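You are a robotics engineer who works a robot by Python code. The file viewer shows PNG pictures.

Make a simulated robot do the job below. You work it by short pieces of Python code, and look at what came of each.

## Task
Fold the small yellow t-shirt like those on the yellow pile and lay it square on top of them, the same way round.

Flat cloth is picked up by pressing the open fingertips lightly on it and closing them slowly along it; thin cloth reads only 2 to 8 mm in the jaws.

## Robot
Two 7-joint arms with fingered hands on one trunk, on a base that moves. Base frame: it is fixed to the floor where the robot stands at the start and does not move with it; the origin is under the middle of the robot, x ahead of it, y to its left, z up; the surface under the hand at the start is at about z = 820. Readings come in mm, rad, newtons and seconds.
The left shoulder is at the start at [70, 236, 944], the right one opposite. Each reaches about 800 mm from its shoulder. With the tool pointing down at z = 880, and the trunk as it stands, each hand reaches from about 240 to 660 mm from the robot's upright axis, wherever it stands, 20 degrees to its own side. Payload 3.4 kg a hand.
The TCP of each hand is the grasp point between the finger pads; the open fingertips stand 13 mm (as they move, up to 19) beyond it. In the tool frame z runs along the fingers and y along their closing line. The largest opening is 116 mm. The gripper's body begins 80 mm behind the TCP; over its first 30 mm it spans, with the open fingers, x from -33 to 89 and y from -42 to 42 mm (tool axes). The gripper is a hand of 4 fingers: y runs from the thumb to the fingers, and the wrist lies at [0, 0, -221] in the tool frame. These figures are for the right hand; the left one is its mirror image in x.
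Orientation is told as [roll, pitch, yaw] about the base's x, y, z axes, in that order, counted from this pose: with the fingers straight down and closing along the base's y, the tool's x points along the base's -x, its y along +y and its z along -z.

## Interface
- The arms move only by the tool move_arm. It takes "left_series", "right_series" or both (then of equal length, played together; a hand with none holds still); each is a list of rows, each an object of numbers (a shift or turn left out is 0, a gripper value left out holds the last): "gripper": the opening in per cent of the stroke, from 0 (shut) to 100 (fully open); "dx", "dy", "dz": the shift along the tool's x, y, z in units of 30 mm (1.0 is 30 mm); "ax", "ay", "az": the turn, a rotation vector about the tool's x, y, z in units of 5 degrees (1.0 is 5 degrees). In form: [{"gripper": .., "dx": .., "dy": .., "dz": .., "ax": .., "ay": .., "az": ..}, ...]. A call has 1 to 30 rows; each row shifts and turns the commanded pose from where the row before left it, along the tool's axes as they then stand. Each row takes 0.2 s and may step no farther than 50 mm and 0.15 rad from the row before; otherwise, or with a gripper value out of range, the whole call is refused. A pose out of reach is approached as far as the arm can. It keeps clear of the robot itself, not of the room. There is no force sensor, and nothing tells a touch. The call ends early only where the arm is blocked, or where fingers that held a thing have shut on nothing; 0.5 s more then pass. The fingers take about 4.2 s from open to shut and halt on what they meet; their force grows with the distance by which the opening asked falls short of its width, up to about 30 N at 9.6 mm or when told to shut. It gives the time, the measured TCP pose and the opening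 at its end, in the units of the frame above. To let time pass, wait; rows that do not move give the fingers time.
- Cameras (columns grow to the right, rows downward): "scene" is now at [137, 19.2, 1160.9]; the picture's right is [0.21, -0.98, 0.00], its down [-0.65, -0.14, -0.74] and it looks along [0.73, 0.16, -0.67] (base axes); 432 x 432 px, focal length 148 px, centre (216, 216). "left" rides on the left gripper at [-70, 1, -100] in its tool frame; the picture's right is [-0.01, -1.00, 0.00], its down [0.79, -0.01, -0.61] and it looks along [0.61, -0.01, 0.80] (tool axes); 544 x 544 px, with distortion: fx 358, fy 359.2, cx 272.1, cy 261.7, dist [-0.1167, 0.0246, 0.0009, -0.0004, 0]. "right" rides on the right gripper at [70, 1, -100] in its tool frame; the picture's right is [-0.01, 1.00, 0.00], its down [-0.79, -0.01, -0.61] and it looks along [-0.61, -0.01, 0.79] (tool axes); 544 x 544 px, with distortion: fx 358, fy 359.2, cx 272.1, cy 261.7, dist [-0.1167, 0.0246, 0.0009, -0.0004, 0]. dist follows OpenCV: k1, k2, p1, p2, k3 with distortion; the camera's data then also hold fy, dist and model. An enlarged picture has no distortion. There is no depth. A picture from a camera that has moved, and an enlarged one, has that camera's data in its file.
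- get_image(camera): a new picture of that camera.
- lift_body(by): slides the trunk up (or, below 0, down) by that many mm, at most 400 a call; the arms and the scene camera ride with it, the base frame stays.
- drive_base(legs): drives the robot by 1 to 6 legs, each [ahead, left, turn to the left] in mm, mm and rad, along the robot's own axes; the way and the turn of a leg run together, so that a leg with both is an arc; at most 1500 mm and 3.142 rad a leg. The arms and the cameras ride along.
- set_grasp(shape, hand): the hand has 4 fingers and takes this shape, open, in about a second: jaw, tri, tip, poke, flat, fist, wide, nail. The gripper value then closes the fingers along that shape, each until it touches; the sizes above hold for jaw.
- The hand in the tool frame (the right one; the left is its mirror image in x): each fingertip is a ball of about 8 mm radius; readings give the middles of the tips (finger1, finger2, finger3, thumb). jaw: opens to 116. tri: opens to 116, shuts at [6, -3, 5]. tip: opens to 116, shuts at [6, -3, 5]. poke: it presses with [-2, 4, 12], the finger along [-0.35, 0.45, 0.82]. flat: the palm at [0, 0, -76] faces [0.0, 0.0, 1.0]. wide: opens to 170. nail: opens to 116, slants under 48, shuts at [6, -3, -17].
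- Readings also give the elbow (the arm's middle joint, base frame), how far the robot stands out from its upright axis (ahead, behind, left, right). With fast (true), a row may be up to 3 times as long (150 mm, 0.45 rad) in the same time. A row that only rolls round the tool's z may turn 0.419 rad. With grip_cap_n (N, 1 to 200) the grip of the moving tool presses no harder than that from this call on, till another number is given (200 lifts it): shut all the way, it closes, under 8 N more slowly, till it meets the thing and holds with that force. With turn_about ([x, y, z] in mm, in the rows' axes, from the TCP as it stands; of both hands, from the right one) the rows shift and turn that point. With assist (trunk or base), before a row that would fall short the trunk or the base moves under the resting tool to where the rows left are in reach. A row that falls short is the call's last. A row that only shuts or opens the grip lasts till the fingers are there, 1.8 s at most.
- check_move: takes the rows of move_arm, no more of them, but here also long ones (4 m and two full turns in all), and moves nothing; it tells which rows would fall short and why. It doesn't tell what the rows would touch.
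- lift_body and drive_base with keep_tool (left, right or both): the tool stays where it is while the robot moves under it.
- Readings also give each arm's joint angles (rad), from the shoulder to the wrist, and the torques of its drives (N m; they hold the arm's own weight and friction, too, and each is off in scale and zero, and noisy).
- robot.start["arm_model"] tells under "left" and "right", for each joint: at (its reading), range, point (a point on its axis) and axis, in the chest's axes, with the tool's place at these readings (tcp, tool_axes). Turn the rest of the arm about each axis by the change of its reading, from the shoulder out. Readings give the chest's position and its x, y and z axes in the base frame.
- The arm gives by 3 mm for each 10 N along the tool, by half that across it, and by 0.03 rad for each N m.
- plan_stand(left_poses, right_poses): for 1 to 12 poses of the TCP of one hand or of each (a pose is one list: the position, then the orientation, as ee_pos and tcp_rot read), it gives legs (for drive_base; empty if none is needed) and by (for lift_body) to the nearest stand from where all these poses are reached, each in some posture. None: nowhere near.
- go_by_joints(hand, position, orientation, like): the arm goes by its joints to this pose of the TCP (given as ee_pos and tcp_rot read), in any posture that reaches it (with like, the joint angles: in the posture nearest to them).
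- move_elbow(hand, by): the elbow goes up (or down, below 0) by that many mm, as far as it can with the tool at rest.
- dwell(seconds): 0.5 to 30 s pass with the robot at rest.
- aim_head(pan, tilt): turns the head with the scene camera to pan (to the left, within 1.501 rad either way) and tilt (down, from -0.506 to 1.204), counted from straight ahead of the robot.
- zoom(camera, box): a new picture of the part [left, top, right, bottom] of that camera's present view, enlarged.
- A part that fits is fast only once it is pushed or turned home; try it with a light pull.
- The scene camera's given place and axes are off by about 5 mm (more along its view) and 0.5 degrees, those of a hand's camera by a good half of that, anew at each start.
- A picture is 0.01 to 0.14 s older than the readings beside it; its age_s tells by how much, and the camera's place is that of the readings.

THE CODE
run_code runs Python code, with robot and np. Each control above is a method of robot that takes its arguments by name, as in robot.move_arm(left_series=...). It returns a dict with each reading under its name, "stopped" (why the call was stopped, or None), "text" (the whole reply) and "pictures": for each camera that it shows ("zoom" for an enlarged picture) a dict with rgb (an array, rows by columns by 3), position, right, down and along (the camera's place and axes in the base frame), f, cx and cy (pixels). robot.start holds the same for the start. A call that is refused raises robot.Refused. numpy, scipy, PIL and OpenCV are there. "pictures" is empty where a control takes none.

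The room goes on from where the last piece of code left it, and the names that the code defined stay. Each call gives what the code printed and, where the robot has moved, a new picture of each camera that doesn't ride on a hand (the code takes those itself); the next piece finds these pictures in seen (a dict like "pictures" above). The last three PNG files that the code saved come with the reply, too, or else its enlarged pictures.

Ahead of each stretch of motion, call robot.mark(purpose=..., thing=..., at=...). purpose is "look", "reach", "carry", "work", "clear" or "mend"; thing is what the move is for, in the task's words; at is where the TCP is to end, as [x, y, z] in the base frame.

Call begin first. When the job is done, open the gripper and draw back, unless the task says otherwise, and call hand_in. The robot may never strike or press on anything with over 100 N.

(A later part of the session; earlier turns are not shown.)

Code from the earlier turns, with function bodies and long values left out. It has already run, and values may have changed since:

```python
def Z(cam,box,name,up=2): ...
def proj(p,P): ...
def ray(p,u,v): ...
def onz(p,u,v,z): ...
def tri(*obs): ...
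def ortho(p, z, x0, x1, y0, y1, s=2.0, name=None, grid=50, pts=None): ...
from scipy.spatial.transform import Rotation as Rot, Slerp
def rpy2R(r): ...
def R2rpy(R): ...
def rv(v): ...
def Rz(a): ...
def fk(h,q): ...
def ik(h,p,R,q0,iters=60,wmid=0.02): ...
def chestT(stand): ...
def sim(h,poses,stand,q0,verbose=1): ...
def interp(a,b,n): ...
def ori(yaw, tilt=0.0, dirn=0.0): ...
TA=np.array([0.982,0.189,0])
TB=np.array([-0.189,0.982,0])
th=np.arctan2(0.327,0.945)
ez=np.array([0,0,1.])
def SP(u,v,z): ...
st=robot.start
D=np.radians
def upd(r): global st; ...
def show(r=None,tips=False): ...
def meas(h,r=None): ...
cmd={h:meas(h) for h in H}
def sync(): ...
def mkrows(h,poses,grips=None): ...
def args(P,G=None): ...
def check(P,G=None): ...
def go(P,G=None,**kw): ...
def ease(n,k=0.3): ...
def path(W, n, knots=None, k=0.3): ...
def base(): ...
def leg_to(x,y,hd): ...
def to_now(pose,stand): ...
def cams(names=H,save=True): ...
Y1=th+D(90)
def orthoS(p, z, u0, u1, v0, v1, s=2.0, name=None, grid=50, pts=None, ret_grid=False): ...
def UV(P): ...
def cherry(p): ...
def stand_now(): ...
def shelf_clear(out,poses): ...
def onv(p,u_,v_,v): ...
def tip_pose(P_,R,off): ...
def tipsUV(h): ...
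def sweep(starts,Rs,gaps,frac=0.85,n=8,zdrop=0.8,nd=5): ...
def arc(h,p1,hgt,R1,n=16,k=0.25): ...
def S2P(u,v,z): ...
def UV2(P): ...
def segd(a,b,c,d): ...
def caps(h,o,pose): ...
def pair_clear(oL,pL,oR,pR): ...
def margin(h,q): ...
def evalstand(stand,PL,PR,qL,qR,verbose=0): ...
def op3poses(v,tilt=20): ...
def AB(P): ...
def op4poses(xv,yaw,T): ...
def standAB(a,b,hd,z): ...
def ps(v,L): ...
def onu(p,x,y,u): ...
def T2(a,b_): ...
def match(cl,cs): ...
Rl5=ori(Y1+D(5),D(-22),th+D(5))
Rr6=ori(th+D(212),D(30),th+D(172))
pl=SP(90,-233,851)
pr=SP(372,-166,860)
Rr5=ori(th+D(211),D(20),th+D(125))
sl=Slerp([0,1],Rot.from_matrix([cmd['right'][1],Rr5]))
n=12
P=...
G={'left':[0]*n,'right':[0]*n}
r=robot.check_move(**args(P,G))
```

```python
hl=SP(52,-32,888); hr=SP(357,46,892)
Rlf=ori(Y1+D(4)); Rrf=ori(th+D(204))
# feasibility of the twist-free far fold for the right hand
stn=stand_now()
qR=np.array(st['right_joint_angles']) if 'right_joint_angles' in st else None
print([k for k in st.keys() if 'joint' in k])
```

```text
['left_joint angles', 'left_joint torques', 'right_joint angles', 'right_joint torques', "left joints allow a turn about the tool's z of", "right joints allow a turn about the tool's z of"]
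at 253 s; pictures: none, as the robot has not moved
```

```python
qR=np.array(st['right_joint angles']); qL=np.array(st['left_joint angles'])
PR=path([cmd['right'],(hr,Rrf)],6)+[(SP(357,46,836),Rrf)]+path([(SP(357,46,836),Rrf),(SP(362,0,905),ori(th+D(230))),(SP(368,-75,935),ori(th+D(262),D(5),th+D(45))),(SP(365,-150,905),ori(th+D(290),D(14),th+D(45))),(SP(358,-195,856),ori(th+D(305),D(20),th+D(45)))],10)
PL=path([cmd['left'],(hl,Rlf)],6)+[(SP(52,-32,836),Rlf)]+path([(SP(52,-32,836),Rlf),(SP(54,-55,865),Rlf),(SP(56,-92,880),ori(Y1+D(4),D(8),th)),(SP(58,-125,870),ori(Y1+D(4),D(16),th)),(SP(59,-140,850),ori(Y1+D(4),D(20),th))],10)
oR=sim('right',PR,stn,qR,1); print(evalstand(stn,PL,PR,qL,qR))
```

```text
r [562. -56. 863.] [ 1.37  1.02 -1.82  2.03 -1.55  1.11 -1.14] err 0 0.0 elb [ 547. -375. 1178.]
r [601. -39. 869.] [ 1.32  0.92 -1.7   1.9  -1.59  1.22 -1.11] err 0 0.0 elb [ 559. -352. 1168.]
r [643. -22. 876.] [ 1.33  0.81 -1.65  1.75 -1.62  1.29 -1.11] err 0 0.0 elb [ 572. -323. 1166.]
r [685.  -4. 883.] [ 1.36  0.68 -1.65  1.58 -1.64  1.33 -1.12] err 0 0.0 elb [ 583. -290. 1169.]
r [724.  13. 889.] [ 1.39  0.55 -1.65  1.38 -1.66  1.37 -1.16] err 0 0.0 elb [ 591. -255. 1173.]
r [741.  20. 892.] [ 1.41  0.49 -1.66  1.29 -1.66  1.37 -1.18] err 0 0.0 elb [ 592. -239. 1175.]
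r [741.  20. 836.] [ 1.3   0.44 -1.67  1.18 -1.72  1.28 -1.21] err 0 0.0 elb [ 587. -227. 1148.]
r [735.  17. 849.] [ 1.33  0.48 -1.67  1.25 -1.71  1.3  -1.25] err 0 0.0 elb [ 588. -236. 1154.]
r [723.  11. 875.] [ 1.37  0.55 -1.67  1.39 -1.7   1.35 -1.33] err 0 0.0 elb [ 590. -254. 1167.]
r [701.   1. 904.] [ 1.44  0.63 -1.68  1.56 -1.68  1.39 -1.48] err 0 0.0 elb [ 589. -276. 1184.]
r [674. -11. 922.] [ 1.47  0.74 -1.68  1.76 -1.69  1.38 -1.62] err 0 0.0 elb [ 583. -305. 1193.]
r [645. -24. 933.] [ 1.49  0.85 -1.68  1.95 -1.71  1.37 -1.77] err 0 0.0 elb [ 573. -332. 1199.]
r [614. -36. 933.] [ 1.46  0.95 -1.68  2.13 -1.78  1.33 -1.91] err 0 0.0 elb [ 560. -358. 1196.]
r [581. -46. 919.] [ 1.39  1.06 -1.69  2.3  -1.93  1.26 -2.05] err 0 0.0 elb [ 542. -384. 1187.]
r [548. -54. 897.] [ 1.27  1.15 -1.72  2.43 -2.13  1.17 -2.18] err 0 0.0 elb [ 524. -405. 1174.]
r [524. -58. 870.] [ 1.13  1.19 -1.75  2.48 -2.35  1.1  -2.24] err 0 0.0 elb [ 510. -415. 1160.]
r [513. -60. 856.] [ 1.05  1.2  -1.75  2.48 -2.46  1.06 -2.28] err 1 0.0 elb [ 503. -418. 1151.]
(1, np.float64(0.03), 175, 112)
at 253 s; pictures: none, as the robot has not moved
```

```python
robot.mark(purpose='reach',thing='small yellow t-shirt',at=hr.tolist())
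pl0=SP(90,-231,848); pr0=SP(372,-166,851)
dl=SP(0,1,0)-SP(0,0,0); dl=Rz(D(5))@dl
dr=Rr5[:,1]*np.array([1,1,0]); dr/=np.linalg.norm(dr)
AL=[((cmd['left'][0]+pl0)/2,Rl5),(pl0,Rl5)]; AR=[((cmd['right'][0]+pr0)/2,Rr5),(pr0,Rr5)]; g=[0,0]
for s_,gg in ((1,14),(3,18),(6,22),(9,26),(12,28)):
    AL.append((pl0+dl*s_+ez*s_*0.15,Rl5)); AR.append((pr0+dr*s_*0.8+ez*s_*0.25,Rr5)); g.append(gg)
n=13
AL+=path([AL[-1],(pl0+dl*30+ez*12,Rl5),(SP(75,-140,890),ori(Y1+D(4),D(-12),th)),(hl,Rlf)],n,knots=[0,1.3,3,5])
AR+=path([AR[-1],(pr0+dr*18+ez*22,Rr5),(SP(380,-95,905),ori(th+D(208),D(10),th+D(125))),(hr,Rrf)],n,knots=[0,1.3,3,5])
g+=list(np.linspace(30,38,n))
P={'left':AL,'right':AR}; G={'left':g,'right':g}
r=robot.check_move(**args(P,G)); print(r['text'][:100])
if 'every row is in reach' in r['text']:
    go(P,G); show(); c=cams(); b=Z('scene',[160,215,340,395],'b'); orthoS(b,826,-40,490,-330,130,1.9,'o2')
```

```text
every row is in reach
left fingertips at the last pose, as now bent (base frame): [[554.0, 297.0, 88
left res [-0.4 -0.3 -0.4] rot [-0.006, 0.003, -0.003] gap 36.8
right res [-0.4 -0.1  0.2] rot [-0.001, 0.005, -0.001] gap 37.1
t 257.6 stopped None base [174.0, -22.5, 0.34] chest [179.1, -22.3, 1219.2]
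left [566.9 282.6 887.6] [0.005, 0.004, 1.971] gap 36.8 q [ 1.49  0.71 -1.8   1.72 -1.67  1.3   1.09] elb [321.0, 445.0, 1195.0]
right [740.3  20.1 892.2] [-0.003, -0.004, -2.391] gap 37.1 q [ 1.64  0.45 -2.02  1.3  -1.39  1.19 -1.18] elb [595.0, -228.0, 1224.0]
at 258 s; pictures: scene, hands.png, b.png, o2.png
```

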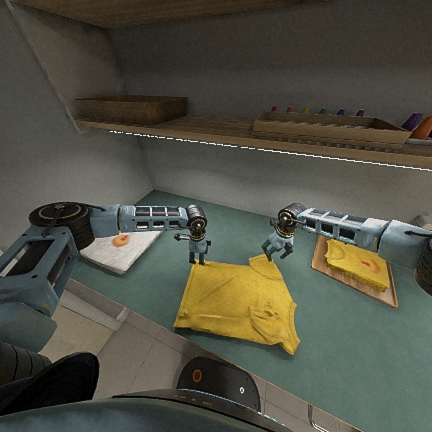

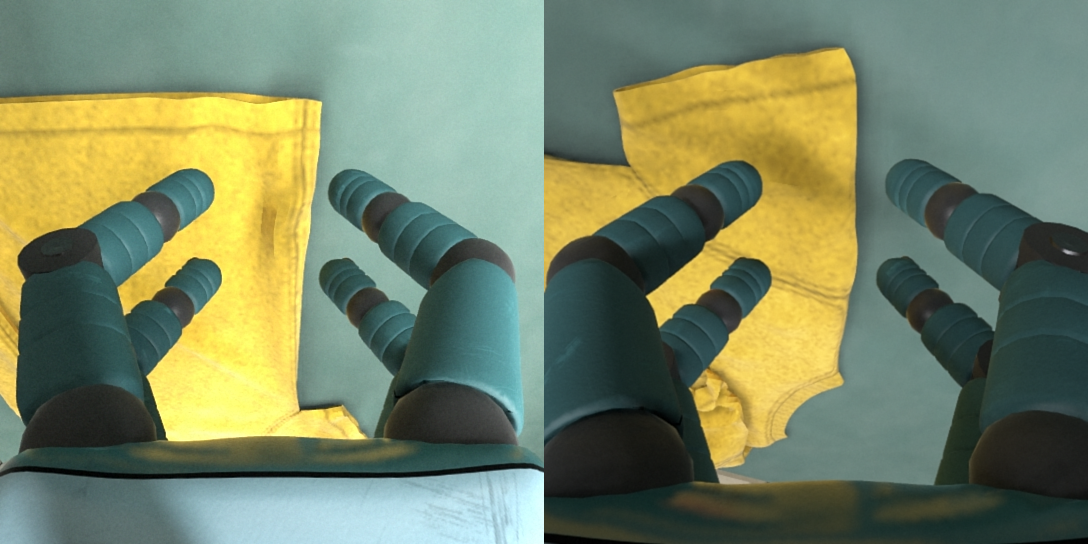

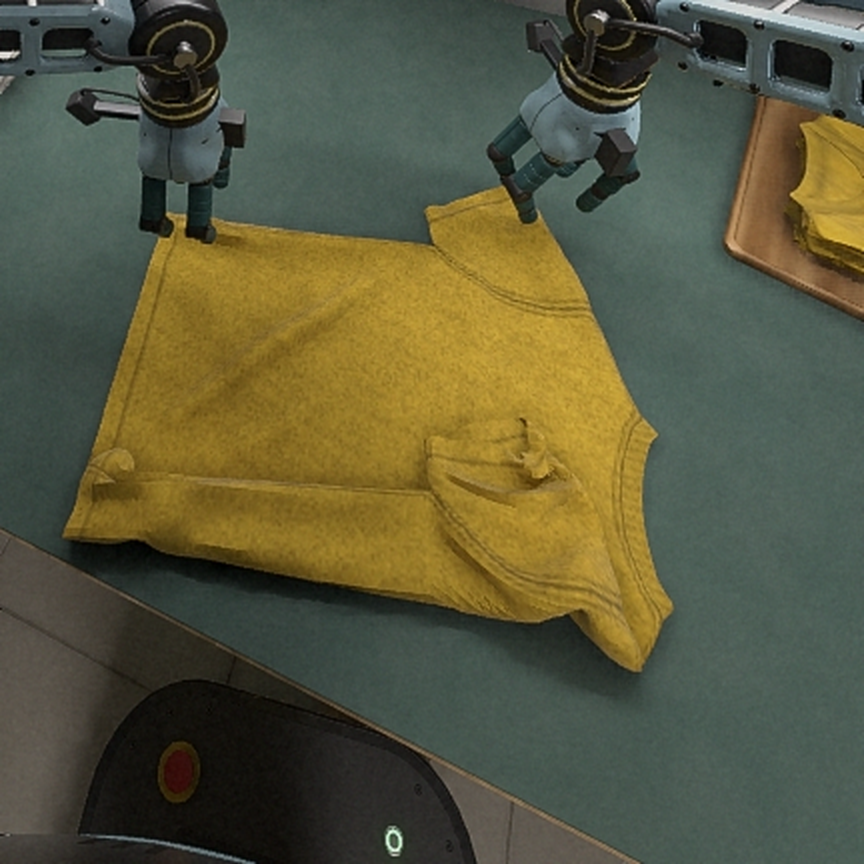

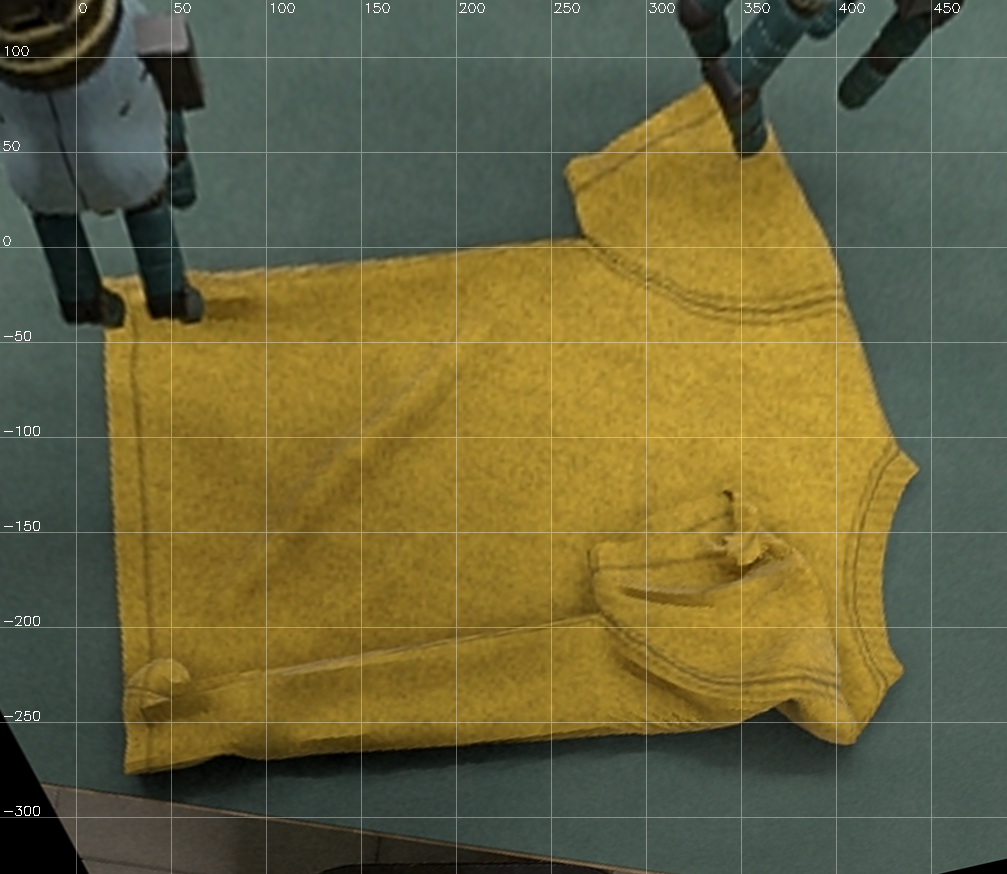

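```python
p0_=robot.start['pictures']['scene']
orthoS(p0_,823,-60,520,-330,330,1.5,'o0')
rz=Z('right',[20,0,440,420],'r1'); lz=Z('left',[60,40,440,420],'l1')
orthoS(rz,828,240,460,-140,120,4,'o1',grid=20)
orthoS(lz,826,-10,170,-110,30,5,'o3',grid=20)
orthoS(p0_,823,-60,520,-330,330,1.5,'o0')
```

```text
at 258 s; pictures: o1.png, o3.png, o0.png
```

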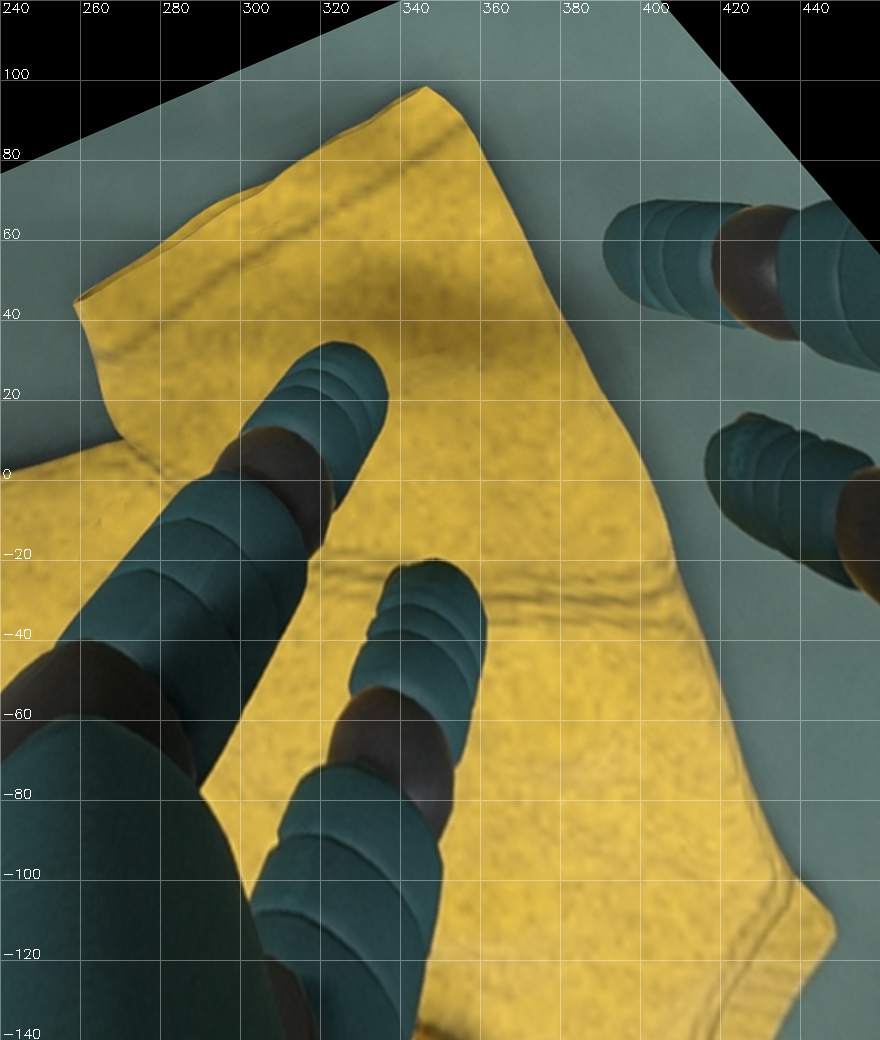

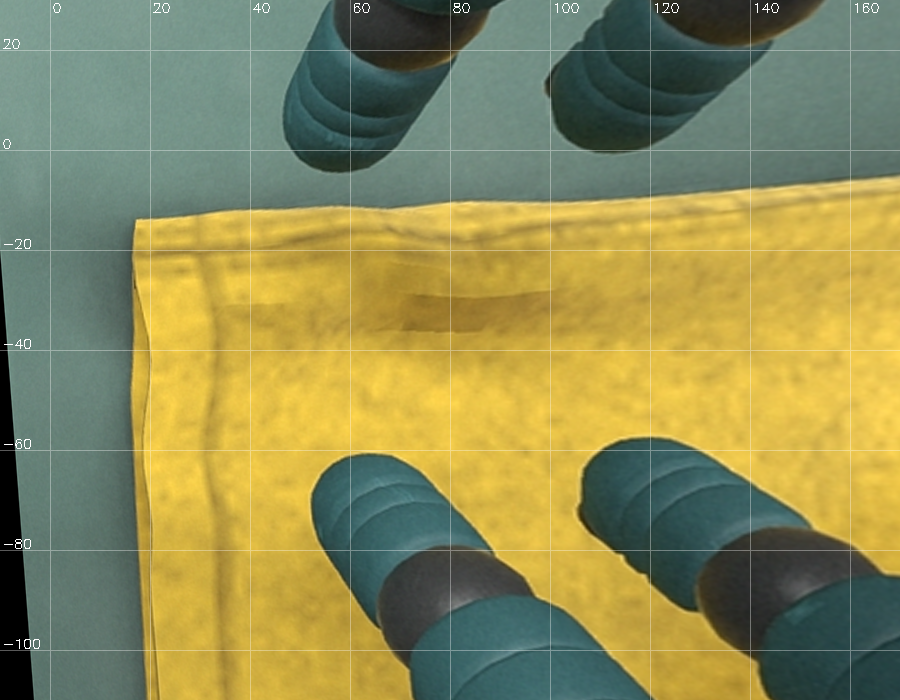

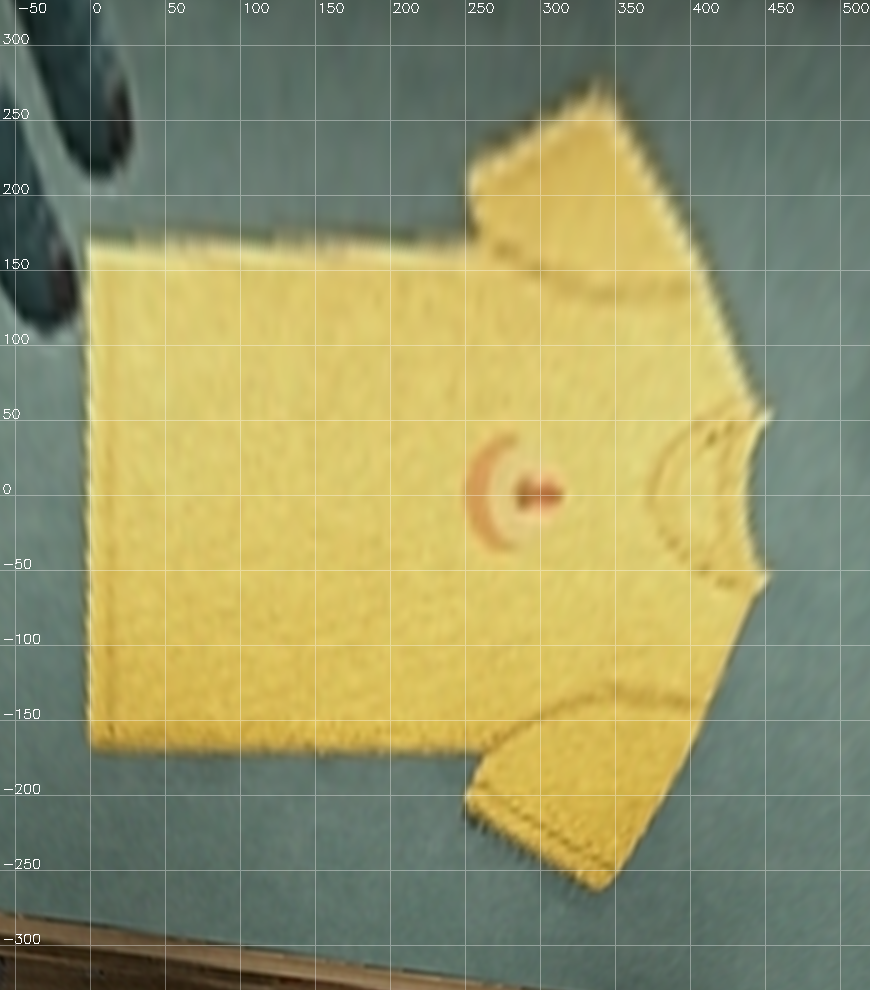

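```python
Rlf=ori(Y1+D(3)); Rrf=ori(th+D(206))
sl_=SP(54,-25.5,833.5); sr_=SP(354.5,51.5,833.5)
robot.mark(purpose='reach',thing='small yellow t-shirt',at=SP(339,44,833).tolist())
P,G=sweep({'left':sl_,'right':sr_},{'left':Rlf,'right':Rrf},{'left':32,'right':40},frac={'left':0.85,'right':-0.85},n=8,zdrop=0.5,nd=6)
r=robot.check_move(**args(P,G)); print(r['text'][:100])
if 'every row is in reach' in r['text']:
    go(P,G); show(tips=True); c=cams()
```

```text
every row is in reach
left fingertips at the last pose, as now bent (base frame): [[529.0, 285.0, 82
left res [ 0.4 -0.7 -0.3] rot [-0.003, 0.001, -0.003] gap 15.0
right res [ 0.2 -0.5 -0.2] rot [0.001, 0.001, 0.001] gap 15.0
t 261.0 stopped None base [174.1, -22.5, 0.34] chest [179.1, -22.6, 1219.3]
left [561.9 277.3 832.7] [0.002, 0.002, 1.953] gap 15.0 q [ 1.39  0.67 -1.85  1.66 -1.76  1.2   1.09] elb [327.0, 437.0, 1170.0]
   tips [[-18.7, 6.2, -0.4], [19.1, 7.1, 1.3], [18.9, -8.7, 0.5], [-18.9, -8.6, 0.7]] tq [10.29, 0.52, 4.63, 1.47, 0.09, 0.15, 0.07]
right [733.3  35.8 832.8] [-0.002, 0.0, -2.354] gap 15.0 q [ 1.51  0.36 -2.03  1.18 -1.44  1.1  -1.21] elb [593.0, -203.0, 1190.0]
   tips [[18.5, 4.9, -0.3], [-19.0, 8.2, 1.6], [-19.0, -9.0, 0.7], [17.9, -11.4, 1.6]] tq [21.28, -0.91, 3.38, -0.24, 0.33, 0.03, 0.14]
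at 261 s; pictures: scene, hands.png
```

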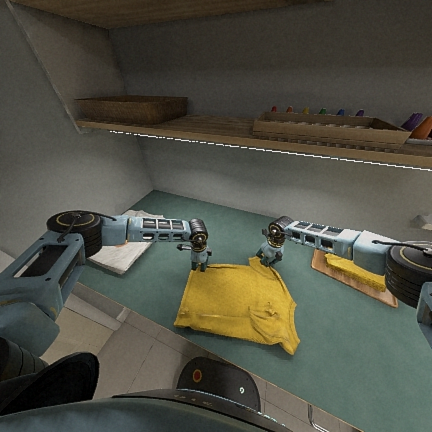

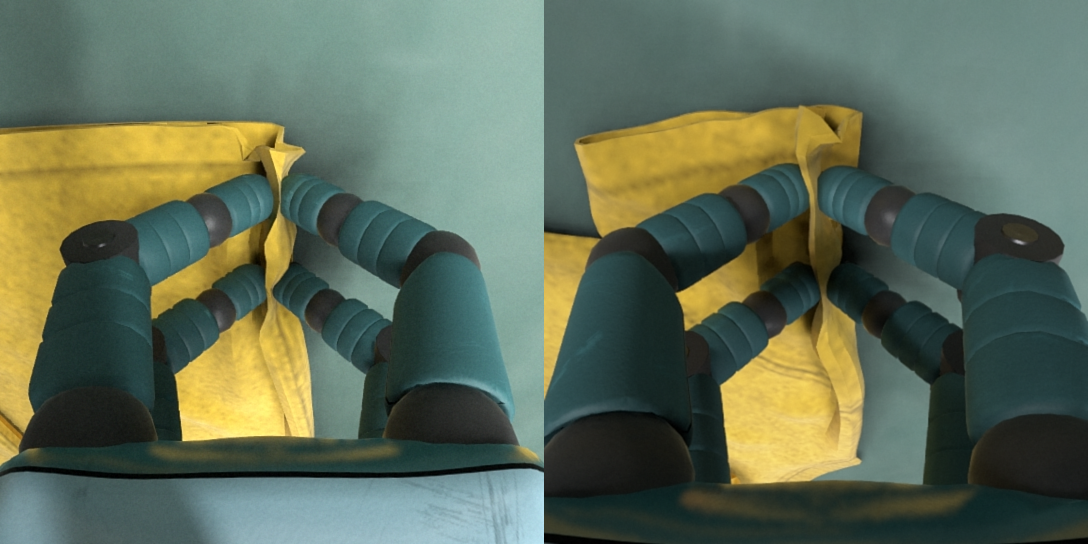

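```python
pl=SP(61,-120,853); pr=SP(336,-160,868)
robot.mark(purpose='work',thing='small yellow t-shirt',at=pr.tolist())
Rl7=ori(Y1+D(4),D(20),th); Rr7=ori(th+D(305),D(16),th+D(60))
WL=[cmd['left'],(SP(56,-50,856),Rlf),(SP(57,-66,868),ori(Y1+D(4),D(4),th)),(SP(58,-86,873),ori(Y1+D(4),D(10),th)),(SP(60,-106,867),ori(Y1+D(4),D(16),th)),(pl,Rl7)]
WR=[cmd['right'],(SP(338,22,872),ori(th+D(216))),(SP(336,-22,902),ori(th+D(238))),(SP(334,-78,914),ori(th+D(262),D(5),th+D(60))),(SP(334,-130,898),ori(th+D(286),D(11),th+D(60))),(pr,Rr7)]
n=18; kn=[0,1,2,3,4,5]
P={'left':path(WL,n,knots=kn,k=0.2),'right':path(WR,n,knots=kn,k=0.2)}; G={'left':[0]*n,'right':[0]*n}
r=robot.check_move(**args(P,G)); print(r['text'][:300])
if 'every row is in reach' in r['text']:
    go(P,G); show(tips=True); c=cams(); b=Z('scene',[160,215,340,395],'b'); orthoS(b,826,-40,490,-330,130,1.9,'o2')
```

```text
every row is in reach
left fingertips at the last pose, as now bent (base frame): [[475.0, 260.0, 850.0], [489.0, 225.0, 850.0], [502.0, 231.0, 855.0], [488.0, 266.0, 854.0]]
right fingertips at the last pose, as now bent (base frame): [[527.0, -13.0, 871.0], [559.0, -32.0, 867.0], [550.0, -44.0, 86
left res [ 0.3 -0.  -0.4] rot [-0.0, 0.002, 0.0] gap 14.7
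right res [ 0.  -1.  -0.3] rot [-0.003, 0.002, 0.001] gap 14.3
t 265.7 stopped None base [174.0, -22.5, 0.34] chest [177.9, -23.1, 1218.3]
left [487.3 245.6 852.6] [-0.346, 0.023, 1.97] gap 14.7 q [ 1.39  0.88 -1.98  2.27 -2.4   1.23  1.68] elb [276.0, 468.0, 1172.0]
   tips [[-18.7, 6.2, -0.4], [19.1, 7.1, 1.3], [19.1, -6.9, 1.1], [-18.9, -8.6, 0.7]] tq [8.25, 0.38, 4.46, 2.37, -0.41, -0.03, 0.04]
right [539.2 -28.3 867.7] [0.251, 0.117, -0.611] gap 14.3 q [ 1.66  0.95 -2.19  2.33 -2.08  0.89 -2.22] elb [559.0, -360.0, 1217.0]
   tips [[19.7, 4.1, -0.8], [-18.3, 6.7, 1.6], [-19.9, -7.1, 1.8], [17.9, -11.4, 1.6]] tq [14.08, -0.89, 2.53, 1.47, -0.03, -0.18, 0.12]
at 267 s; pictures: scene, hands.png, b.png, o2.png
```

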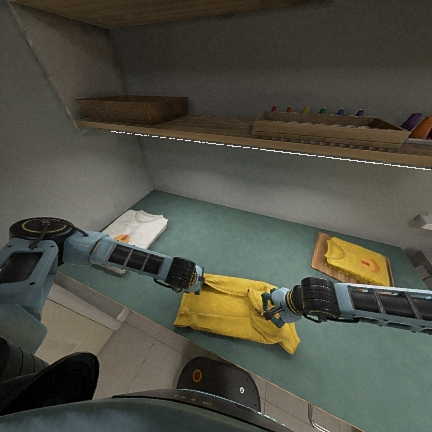

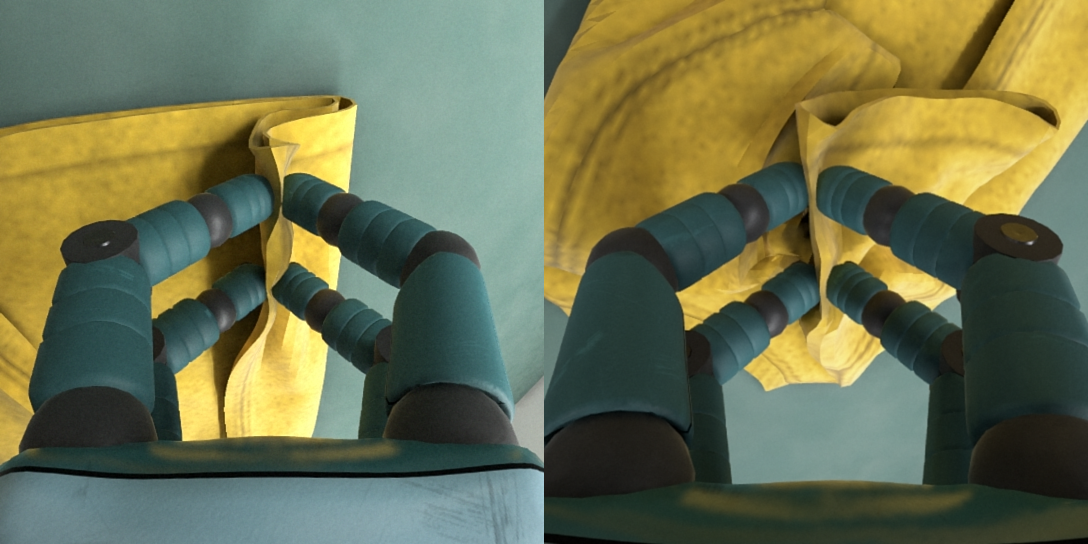

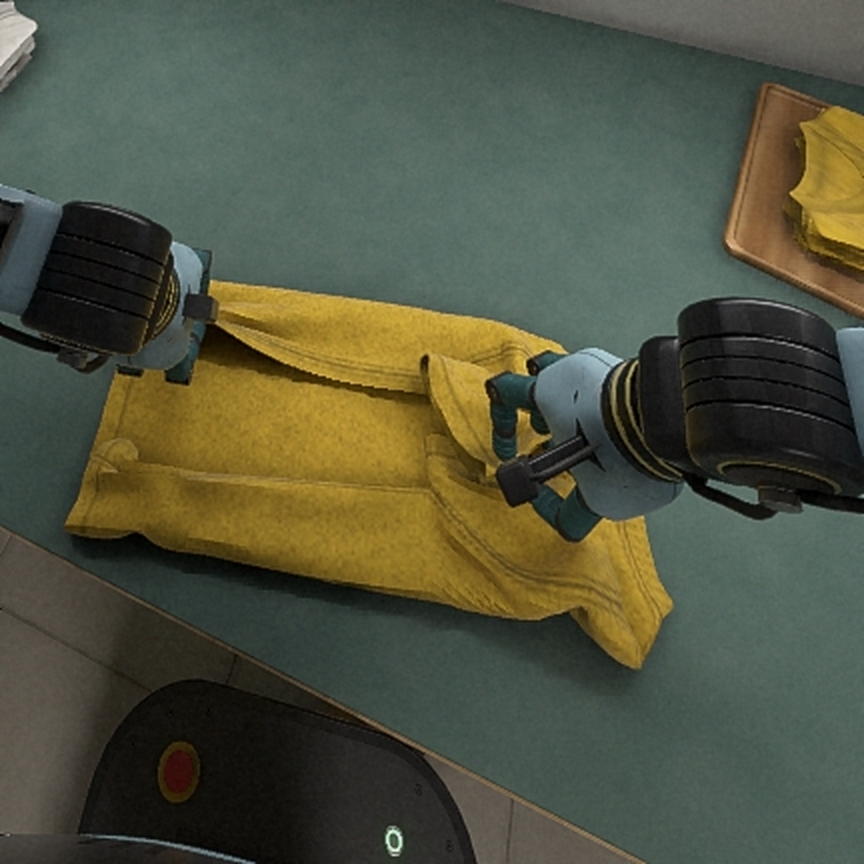

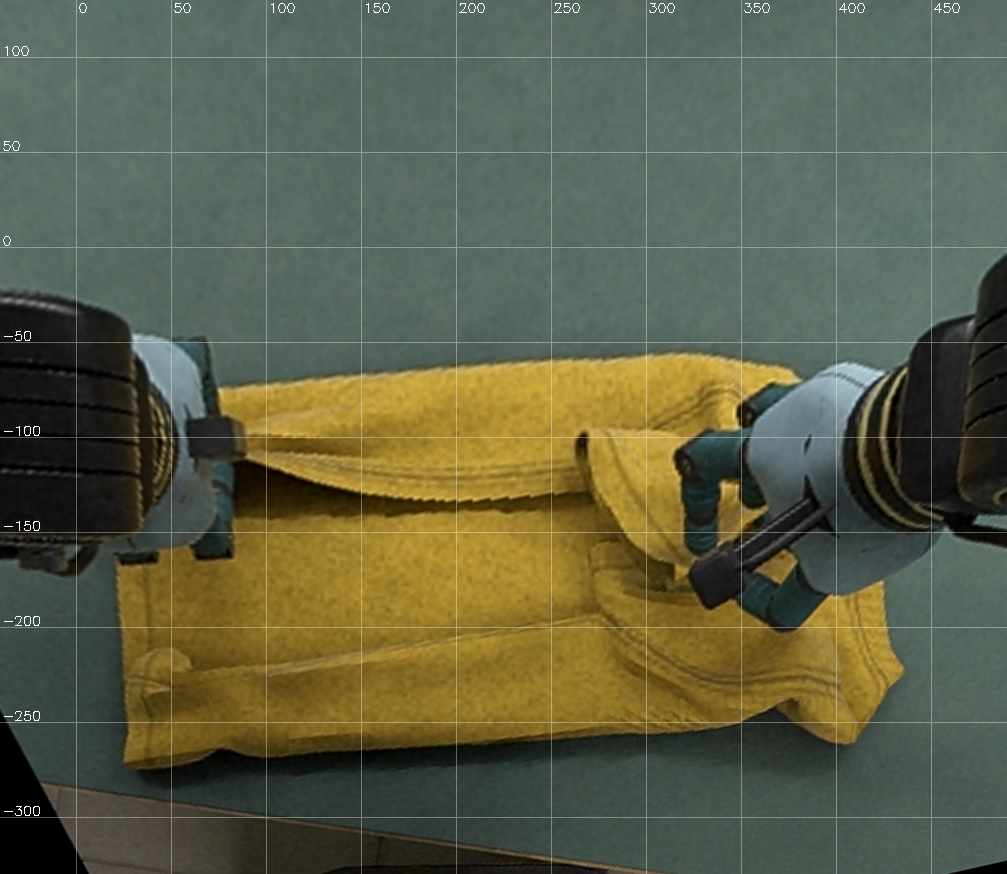

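```python
pl=SP(61,-131,849); pr=SP(337,-184,861)
robot.mark(purpose='work',thing='small yellow t-shirt',at=pr.tolist())
Rr8=ori(th+D(318),D(16),th+D(65))
n=5
P={'left':path([cmd['left'],(pl,Rl7)],n),'right':path([cmd['right'],(pr,Rr8)],n)}; G={'left':[0]*n,'right':[0]*n}
r=robot.check_move(**args(P,G)); print(r['text'][:300])
if 'every row is in reach' in r['text']:
    go(P,G); show(tips=True); c=cams(); b=Z('scene',[160,240,320,400],'b'); orthoS(b,828,-20,480,-310,-10,2.1,'o2')
```

```text
every row is in reach
left fingertips at the last pose, as now bent (base frame): [[464.0, 257.0, 846.0], [477.0, 221.0, 846.0], [490.0, 227.0, 851.0], [477.0, 262.0, 850.0]]
right fingertips at the last pose, as now bent (base frame): [[501.0, -26.0, 863.0], [537.0, -37.0, 860.0], [532.0, -49.0, 85
left res [-0.2 -0.7 -0.9] rot [-0.0, 0.002, 0.0] gap 14.7
right res [ 0.1 -0.8 -0.8] rot [-0.0, 0.001, -0.004] gap 14.3
t 268.4 stopped None base [174.0, -22.5, 0.34] chest [177.8, -23.2, 1217.5]
left [476.4 241.3 848.1] [-0.346, 0.023, 1.97] gap 14.7 q [ 1.37  0.89 -2.    2.3  -2.44  1.25  1.71] elb [274.0, 469.0, 1168.0]
   tips [[-18.7, 6.2, -0.4], [18.8, 8.4, 2.5], [19.1, -6.9, 1.1], [-18.9, -8.6, 0.7]] tq [8.38, 0.77, 4.42, 2.47, -0.31, 0.02, 0.02]
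right [516.9 -36.9 860.2] [0.267, 0.082, -0.393] gap 14.3 q [ 1.6   0.99 -2.19  2.38 -2.14  0.9  -2.42] elb [553.0, -370.0, 1206.1]
   tips [[19.7, 4.1, -0.8], [-18.3, 6.7, 1.6], [-19.9, -7.1, 1.8], [17.9, -11.4, 1.6]] tq [12.94, -1.19, 2.88, 2.0, 0.05, -0.12, 0.09]
at 269 s; pictures: scene, hands.png, b.png, o2.png
```

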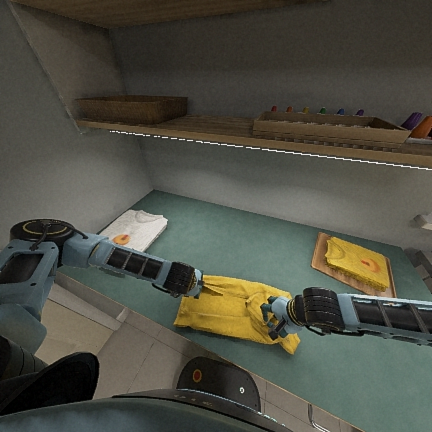

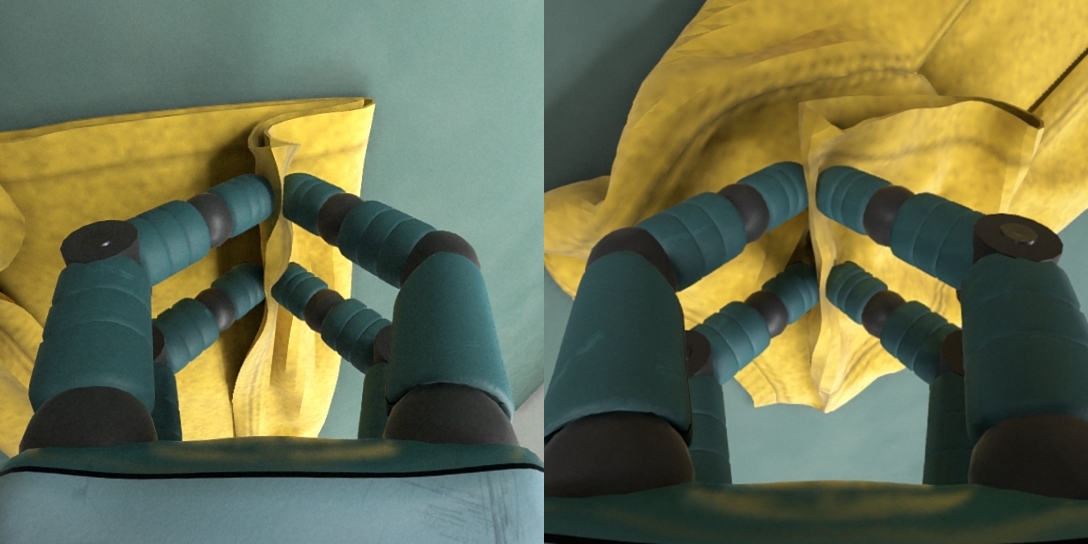

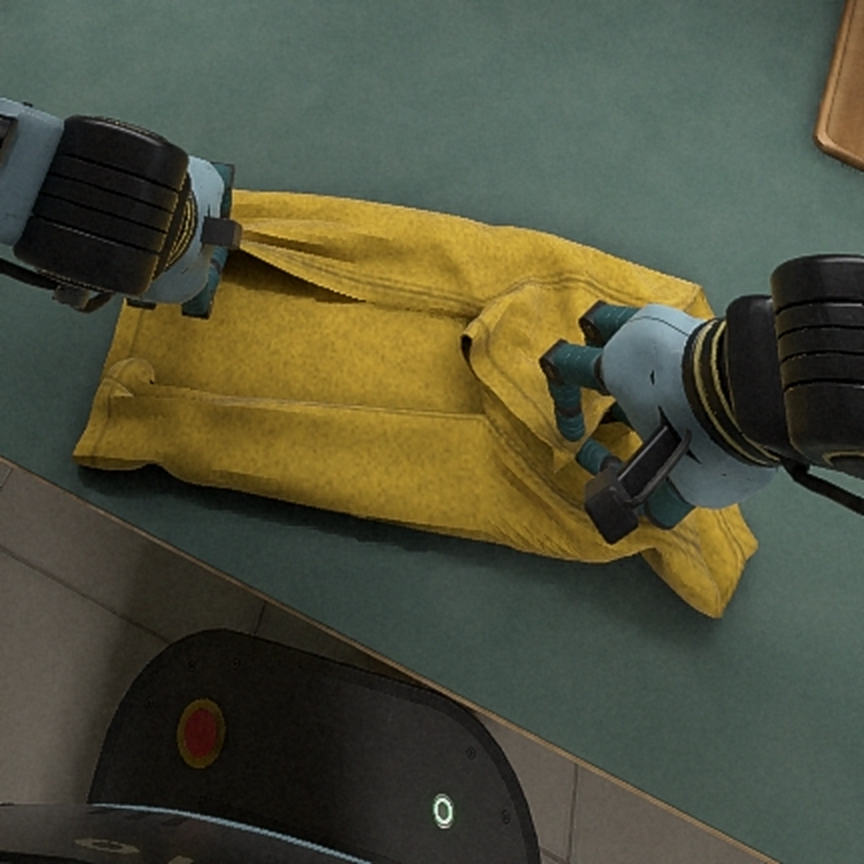

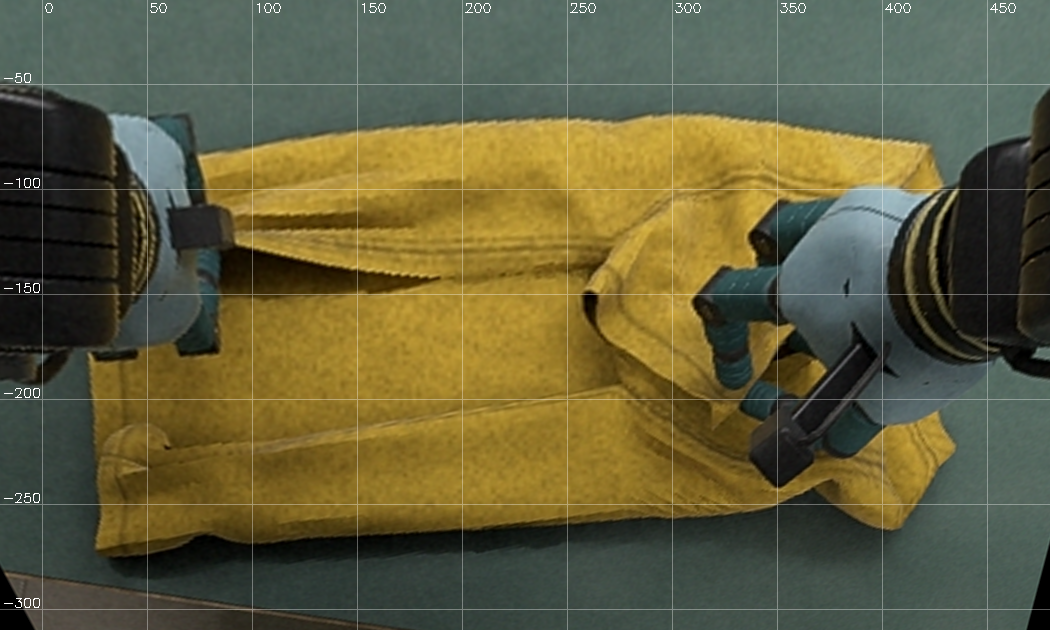

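```python
import time
O2=SP(22.5,-182,0); th2=th+D(2.8); ev2=np.array([np.cos(th2),np.sin(th2),0]); eu2=np.array([np.sin(th2),-np.cos(th2),0])
def op3(v,yaw,T):
    return [(S2P(u,v,z),ori(yaw,D(t),th2+D(90))) for (u,z),t in zip(((20,834),(130,915),(250,945),(395,858)),T)]
qR=np.array(st['right_joint angles']); qL=np.array(st['left_joint angles'])
qR0=np.array([1.6,0.7,-2.0,1.7,-1.6,1.1,-0.3]); qL0=np.array([1.4,0.75,-1.9,2.0,-1.7,1.2,2.3])
t0=time.time(); res=[]
for hd in (35,50,65,80):
  for a in (120,190,260):
    for b_ in (-380,-300,-220,-140):
        c_=a*TA+b_*TB; stn=(c_[0],c_[1],0.19+D(hd),1219)
        e=evalstand(stn,op3(-62,th2+np.pi,(0,0,8,18)),op3(62,th2+np.pi,(0,0,8,20)),qL0,qR0)
        res.append((e,hd,a,b_))
print(time.time()-t0)
for r_ in sorted(res,key=lambda x:x[0][0]-min(x[0][2],10))[:16]: print(r_)
print(base(), np.array(base()[:2])@TA[:2], np.array(base()[:2])@TB[:2])
```

```text
6.901359796524048
((17, np.float64(0.03), 7, 33), 50, 260, -300)
((39, np.float64(0.03), 6, 84), 35, 190, -220)
((54, np.float64(0.03), 8, 19), 80, 260, -380)
((43, np.float64(0.03), -6, 38), 35, 260, -220)
((60, np.float64(0.03), 8, 23), 50, 260, -220)
((61, np.float64(0.03), 8, 23), 65, 260, -300)
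((70, np.float64(0.03), 8, 14), 80, 260, -300)
((87, np.float64(0.03), 8, -13), 65, 260, -220)
((88, np.float64(0.03), 8, 41), 65, 190, -300)
((97, np.float64(0.03), 8, 55), 50, 190, -220)
((90, np.float64(0.03), 0, 136), 35, 120, -220)
((101, np.float64(0.03), 8, 34), 80, 190, -380)
((103, np.float64(0.03), 8, 87), 35, 190, -300)
((91, np.float64(0.03), -20, 30), 35, 260, -140)
((120, np.float64(0.03), 8, -32), 50, 260, -140)
((114, np.float64(0.03), -6, 54), 35, 260, -300)
[174.   -22.5    0.34] 166.6155 -54.981
at 269 s; pictures: none, as the robot has not moved
```

```python
def stS(u,v,hd,z=1219): p=S2P(u,v,0); return (p[0],p[1],th2+D(hd),z)
def PP(lst,v,yaw): return [(S2P(u,v,z),ori(yaw,D(t),th2+D(90))) for u,z,t in lst]
Y2=th2+np.pi
for hd in (20,28,36):
  for u in (170,210,250):
    for v in (-350,-385,-420):
        s=stS(u,v,hd)
        lst=[(18,834,0),(40,834,0),(75,900,0),(105,930,0)]
        e=evalstand(s,PP(lst,-62,Y2),PP(lst,62,Y2),qL0,qR0)
        if e[0]<5: print(hd,u,v,e,'a,b',round(np.array(s[:2])@TA[:2]),round(np.array(s[:2])@TB[:2]))
print()
for hd in (20,28,36):
  for u in (400,440,480,520):
    for v in (-350,-385,-420):
        s=stS(u,v,hd)
        l1_=[(330,930,0),(395,858,18),(430,880,18),(210,840,0),(245,840,0)]; l2_=[(330,930,0),(395,858,24),(430,880,24),(210,840,0),(245,840,0)]
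        e=evalstand(s,PP(l1_,-62,Y2),PP(l2_,62,Y2),qL0,qR0)
        if e[0]<8: print(hd,u,v,e,'a,b',round(np.array(s[:2])@TA[:2]),round(np.array(s[:2])@TB[:2]))
print(UV2(np.r_[base()[:2],0]))
```

```text
20 170 -350 (0, np.float64(0.03), 8, 116) a,b 147 -55
20 170 -385 (0, np.float64(0.08), 8, 146) a,b 112 -62
20 170 -420 (0, np.float64(0.17), 8, 177) a,b 78 -69
20 210 -350 (0, np.float64(0.06), 8, 113) a,b 154 -94
20 210 -385 (0, np.float64(0.13), 8, 143) a,b 120 -101
20 210 -420 (0, np.float64(0.22), 8, 175) a,b 86 -108
20 250 -350 (0, np.float64(0.13), 8, 117) a,b 162 -134
20 250 -385 (0, np.float64(0.2), 8, 147) a,b 128 -140
20 250 -420 (0, np.float64(0.21), 8, 180) a,b 93 -147
28 170 -350 (0, np.float64(0.08), 8, 102) a,b 147 -55
28 170 -385 (0, np.float64(0.17), 8, 130) a,b 112 -62
28 170 -420 (0, np.float64(0.26), 8, 159) a,b 78 -69
28 210 -350 (0, np.float64(0.14), 8, 96) a,b 154 -94
28 210 -385 (0, np.float64(0.22), 8, 123) a,b 120 -101
28 210 -420 (0, np.float64(0.31), 8, 153) a,b 86 -108
28 250 -350 (0, np.float64(0.21), 8, 95) a,b 162 -134
28 250 -385 (0, np.float64(0.29), 8, 123) a,b 128 -140
28 250 -420 (0, np.float64(0.37), 8, 153) a,b 93 -147
36 170 -350 (0, np.float64(0.18), 8, 94) a,b 147 -55
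36 170 -385 (0, np.float64(0.25), 8, 120) a,b 112 -62
36 170 -420 (0, np.float64(0.17), 8, 148) a,b 78 -69
36 210 -350 (0, np.float64(0.23), 8, 86) a,b 154 -94
36 210 -385 (0, np.float64(0.32), 8, 111) a,b 120 -101
36 210 -420 (0, np.float64(0.29), 8, 139) a,b 86 -108
36 250 -350 (0, np.float64(0.3), 8, 82) a,b 162 -134
36 250 -385 (0, np.float64(0.39), 8, 106) a,b 128 -140
36 250 -420 (0, np.float64(0.41), 8, 134) a,b 93 -147

20 400 -350 (4, np.float64(0.03), 8, 70) a,b 191 -281
20 440 -385 (0, np.float64(0.03), 8, 98) a,b 164 -327
20 440 -420 (0, np.float64(0.08), 8, 130) a,b 129 -334
20 480 -350 (7, np.float64(0.03), 7, 74) a,b 206 -360
20 480 -385 (0, np.float64(0.03), 8, 103) a,b 171 -366
28 440 -350 (0, np.float64(0.03), 8, 52) a,b 198 -320
28 480 -350 (0, np.float64(0.03), 8, 53) a,b 206 -360
28 480 -385 (0, np.float64(0.11), 8, 78) a,b 171 -366
28 480 -420 (0, np.float64(0.06), 8, 108) a,b 137 -373
28 520 -350 (0, np.float64(0.03), 8, 59) a,b 213 -399
28 520 -385 (0, np.float64(0.1), 8, 85) a,b 179 -405
36 480 -350 (0, np.float64(0.03), 8, 37) a,b 206 -360
36 520 -350 (0, np.float64(0.15), 8, 39) a,b 213 -399
36 520 -385 (0, np.float64(0.09), 8, 64) a,b 179 -405
36 520 -420 (0, np.float64(0.03), 8, 91) a,b 145 -412
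[ 173.57 -330.38    0.  ]
at 269 s; pictures: none, as the robot has not moved
```

```python
S1=stS(250,-375,30); S2=stS(490,-385,30)
HL=(S2P(8,-63,915),ori(Y2)); HR=(S2P(8,63,915),ori(Y2))
hL=to_now(HL,S1); hR=to_now(HR,S1)
robot.mark(purpose='clear',thing='small yellow t-shirt',at=hR[0].tolist())
pl0=cmd['left'][0]-ez*1; pr0=cmd['right'][0]-ez*3
dl=-ev2; dr=-Rr8[:,1]*np.array([1,1,0]); dr/=np.linalg.norm(dr)
AL=[];AR=[];g=[]
for s_,gg in ((1,14),(3,18),(6,22),(9,26),(13,28),(19,30)):
    AL.append((pl0+dl*s_+ez*s_*0.12,Rl7)); AR.append((pr0+dr*s_*0.9+ez*s_*0.25,Rr8)); g.append(gg)
n=24
AL+=path([AL[-1],(pl0+dl*38+ez*16,Rl7),(SP(75,-165,915),ori(Y1+D(18),D(10),th)),(hL[0]+ez*5,hL[1]),],n,knots=[0,1.0,2.4,6],k=0.15)
AR+=path([AR[-1],(pr0+dr*28+ez*26,ori(th+D(312),D(14),th+D(65))),(SP(350,-170,932),ori(th+D(272),D(6),th+D(65))),(SP(300,-80,935),ori(th+D(205))),(hR[0]+ez*5,hR[1])],n,knots=[0,0.8,2.1,4.2,6],k=0.12)
g+=list(np.linspace(31,48,n))
P={'left':AL,'right':AR}; G={'left':g,'right':g}
print(max(Rot.from_matrix(a[1].T@b_[1]).magnitude() for a,b_ in zip(AR,AR[1:])))
print(evalstand(stand_now(),AL[::3],AR[::3],qL,qR))
r=robot.check_move(**args(P,G)); print(r['text'][:400])
```

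```text
0.15348464689616598
(2, np.float64(0.03), 18, 118)
Traceback (most recent call last):
  File "code104", line 17, in <module>
    r=robot.check_move(**args(P,G)); print(r['text'][:400])
                         ~~~~^^^^^
  File "code11", line 17, in args
    return {h+'_series':mkrows(h,P[h],None if G is None else G.get(h)) for h in P}
                        ~~~~~~^^^^^^^^^^^^^^^^^^^^^^^^^^^^^^^^^^^^^^^^
  File "code11", line 11, in mkrows
    assert np.linalg.norm(d)<=49.9 and np.linalg.norm(w)<=0.1495,(h,i,np.linalg.norm(d),np.linalg.norm(w))
           ^^^^^^^^^^^^^^^^^^^^^^^^^^^^^^^^^^^^^^^^^^^^^^^^^^^^^
AssertionError: ('right', 10, np.float64(10.91873686360259), np.float64(0.1503029476605547))
at 269 s; pictures: none, as the robot has not moved
```

```python
AR=AR[:6]
AR+=path([AR[-1],(pr0+dr*28+ez*24,ori(th+D(308),D(14),th+D(65))),(SP(350,-170,932),ori(th+D(270),D(6),th+D(65))),(SP(300,-80,935),ori(th+D(205))),(hR[0]+ez*5,hR[1])],n,knots=[0,0.6,2.0,4.2,6],k=0.08)
P={'left':AL,'right':AR}
print(max(Rot.from_matrix(a[1].T@b_[1]).magnitude() for a,b_ in zip(AR,AR[1:])))
r=robot.check_move(**args(P,G)); print(r['text'][:400])
if 'every row is in reach' in r['text']:
    go(P,G); show(); b=Z('scene',[160,240,320,400],'b'); orthoS(b,828,-20,480,-310,-10,2.1,'o2')
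```

```text
0.14079869262014752
every row is in reach
left fingertips at the last pose, as now bent (base frame): [[505.0, 155.0, 920.0], [542.0, 147.0, 918.0], [545.0, 161.0, 919.0], [508.0, 170.0, 919.0]]
right fingertips at the last pose, as now bent (base frame): [[667.0, 128.0, 920.0], [629.0, 132.0, 919.0], [632.0, 146.0, 918.0], [670.0, 143.0, 918.0]]
left res [ 0.2 -0.8 -0.1] rot [0.001, 0.004, -0.001] gap 47.2
right res [-0.2  0.3 -0.4] rot [-0.003, -0.004, 0.002] gap 47.2
t 277.8 stopped None base [174.0, -22.5, 0.34] chest [178.7, -22.4, 1219.1]
left [525.1 157.7 919.9] [0.0, -0.004, 2.957] gap 47.2 q [ 1.4   0.53 -1.64  1.94 -1.76  1.48  2.48] elb [358.0, 411.0, 1175.0]
right [648.6 135.8 919.6] [0.002, 0.004, 2.96] gap 47.2 q [ 1.57  0.2  -1.81  1.33 -1.52  1.34  0.08] elb [587.0, -156.0, 1212.0]
at 278 s; pictures: scene, b.png, o2.png
```

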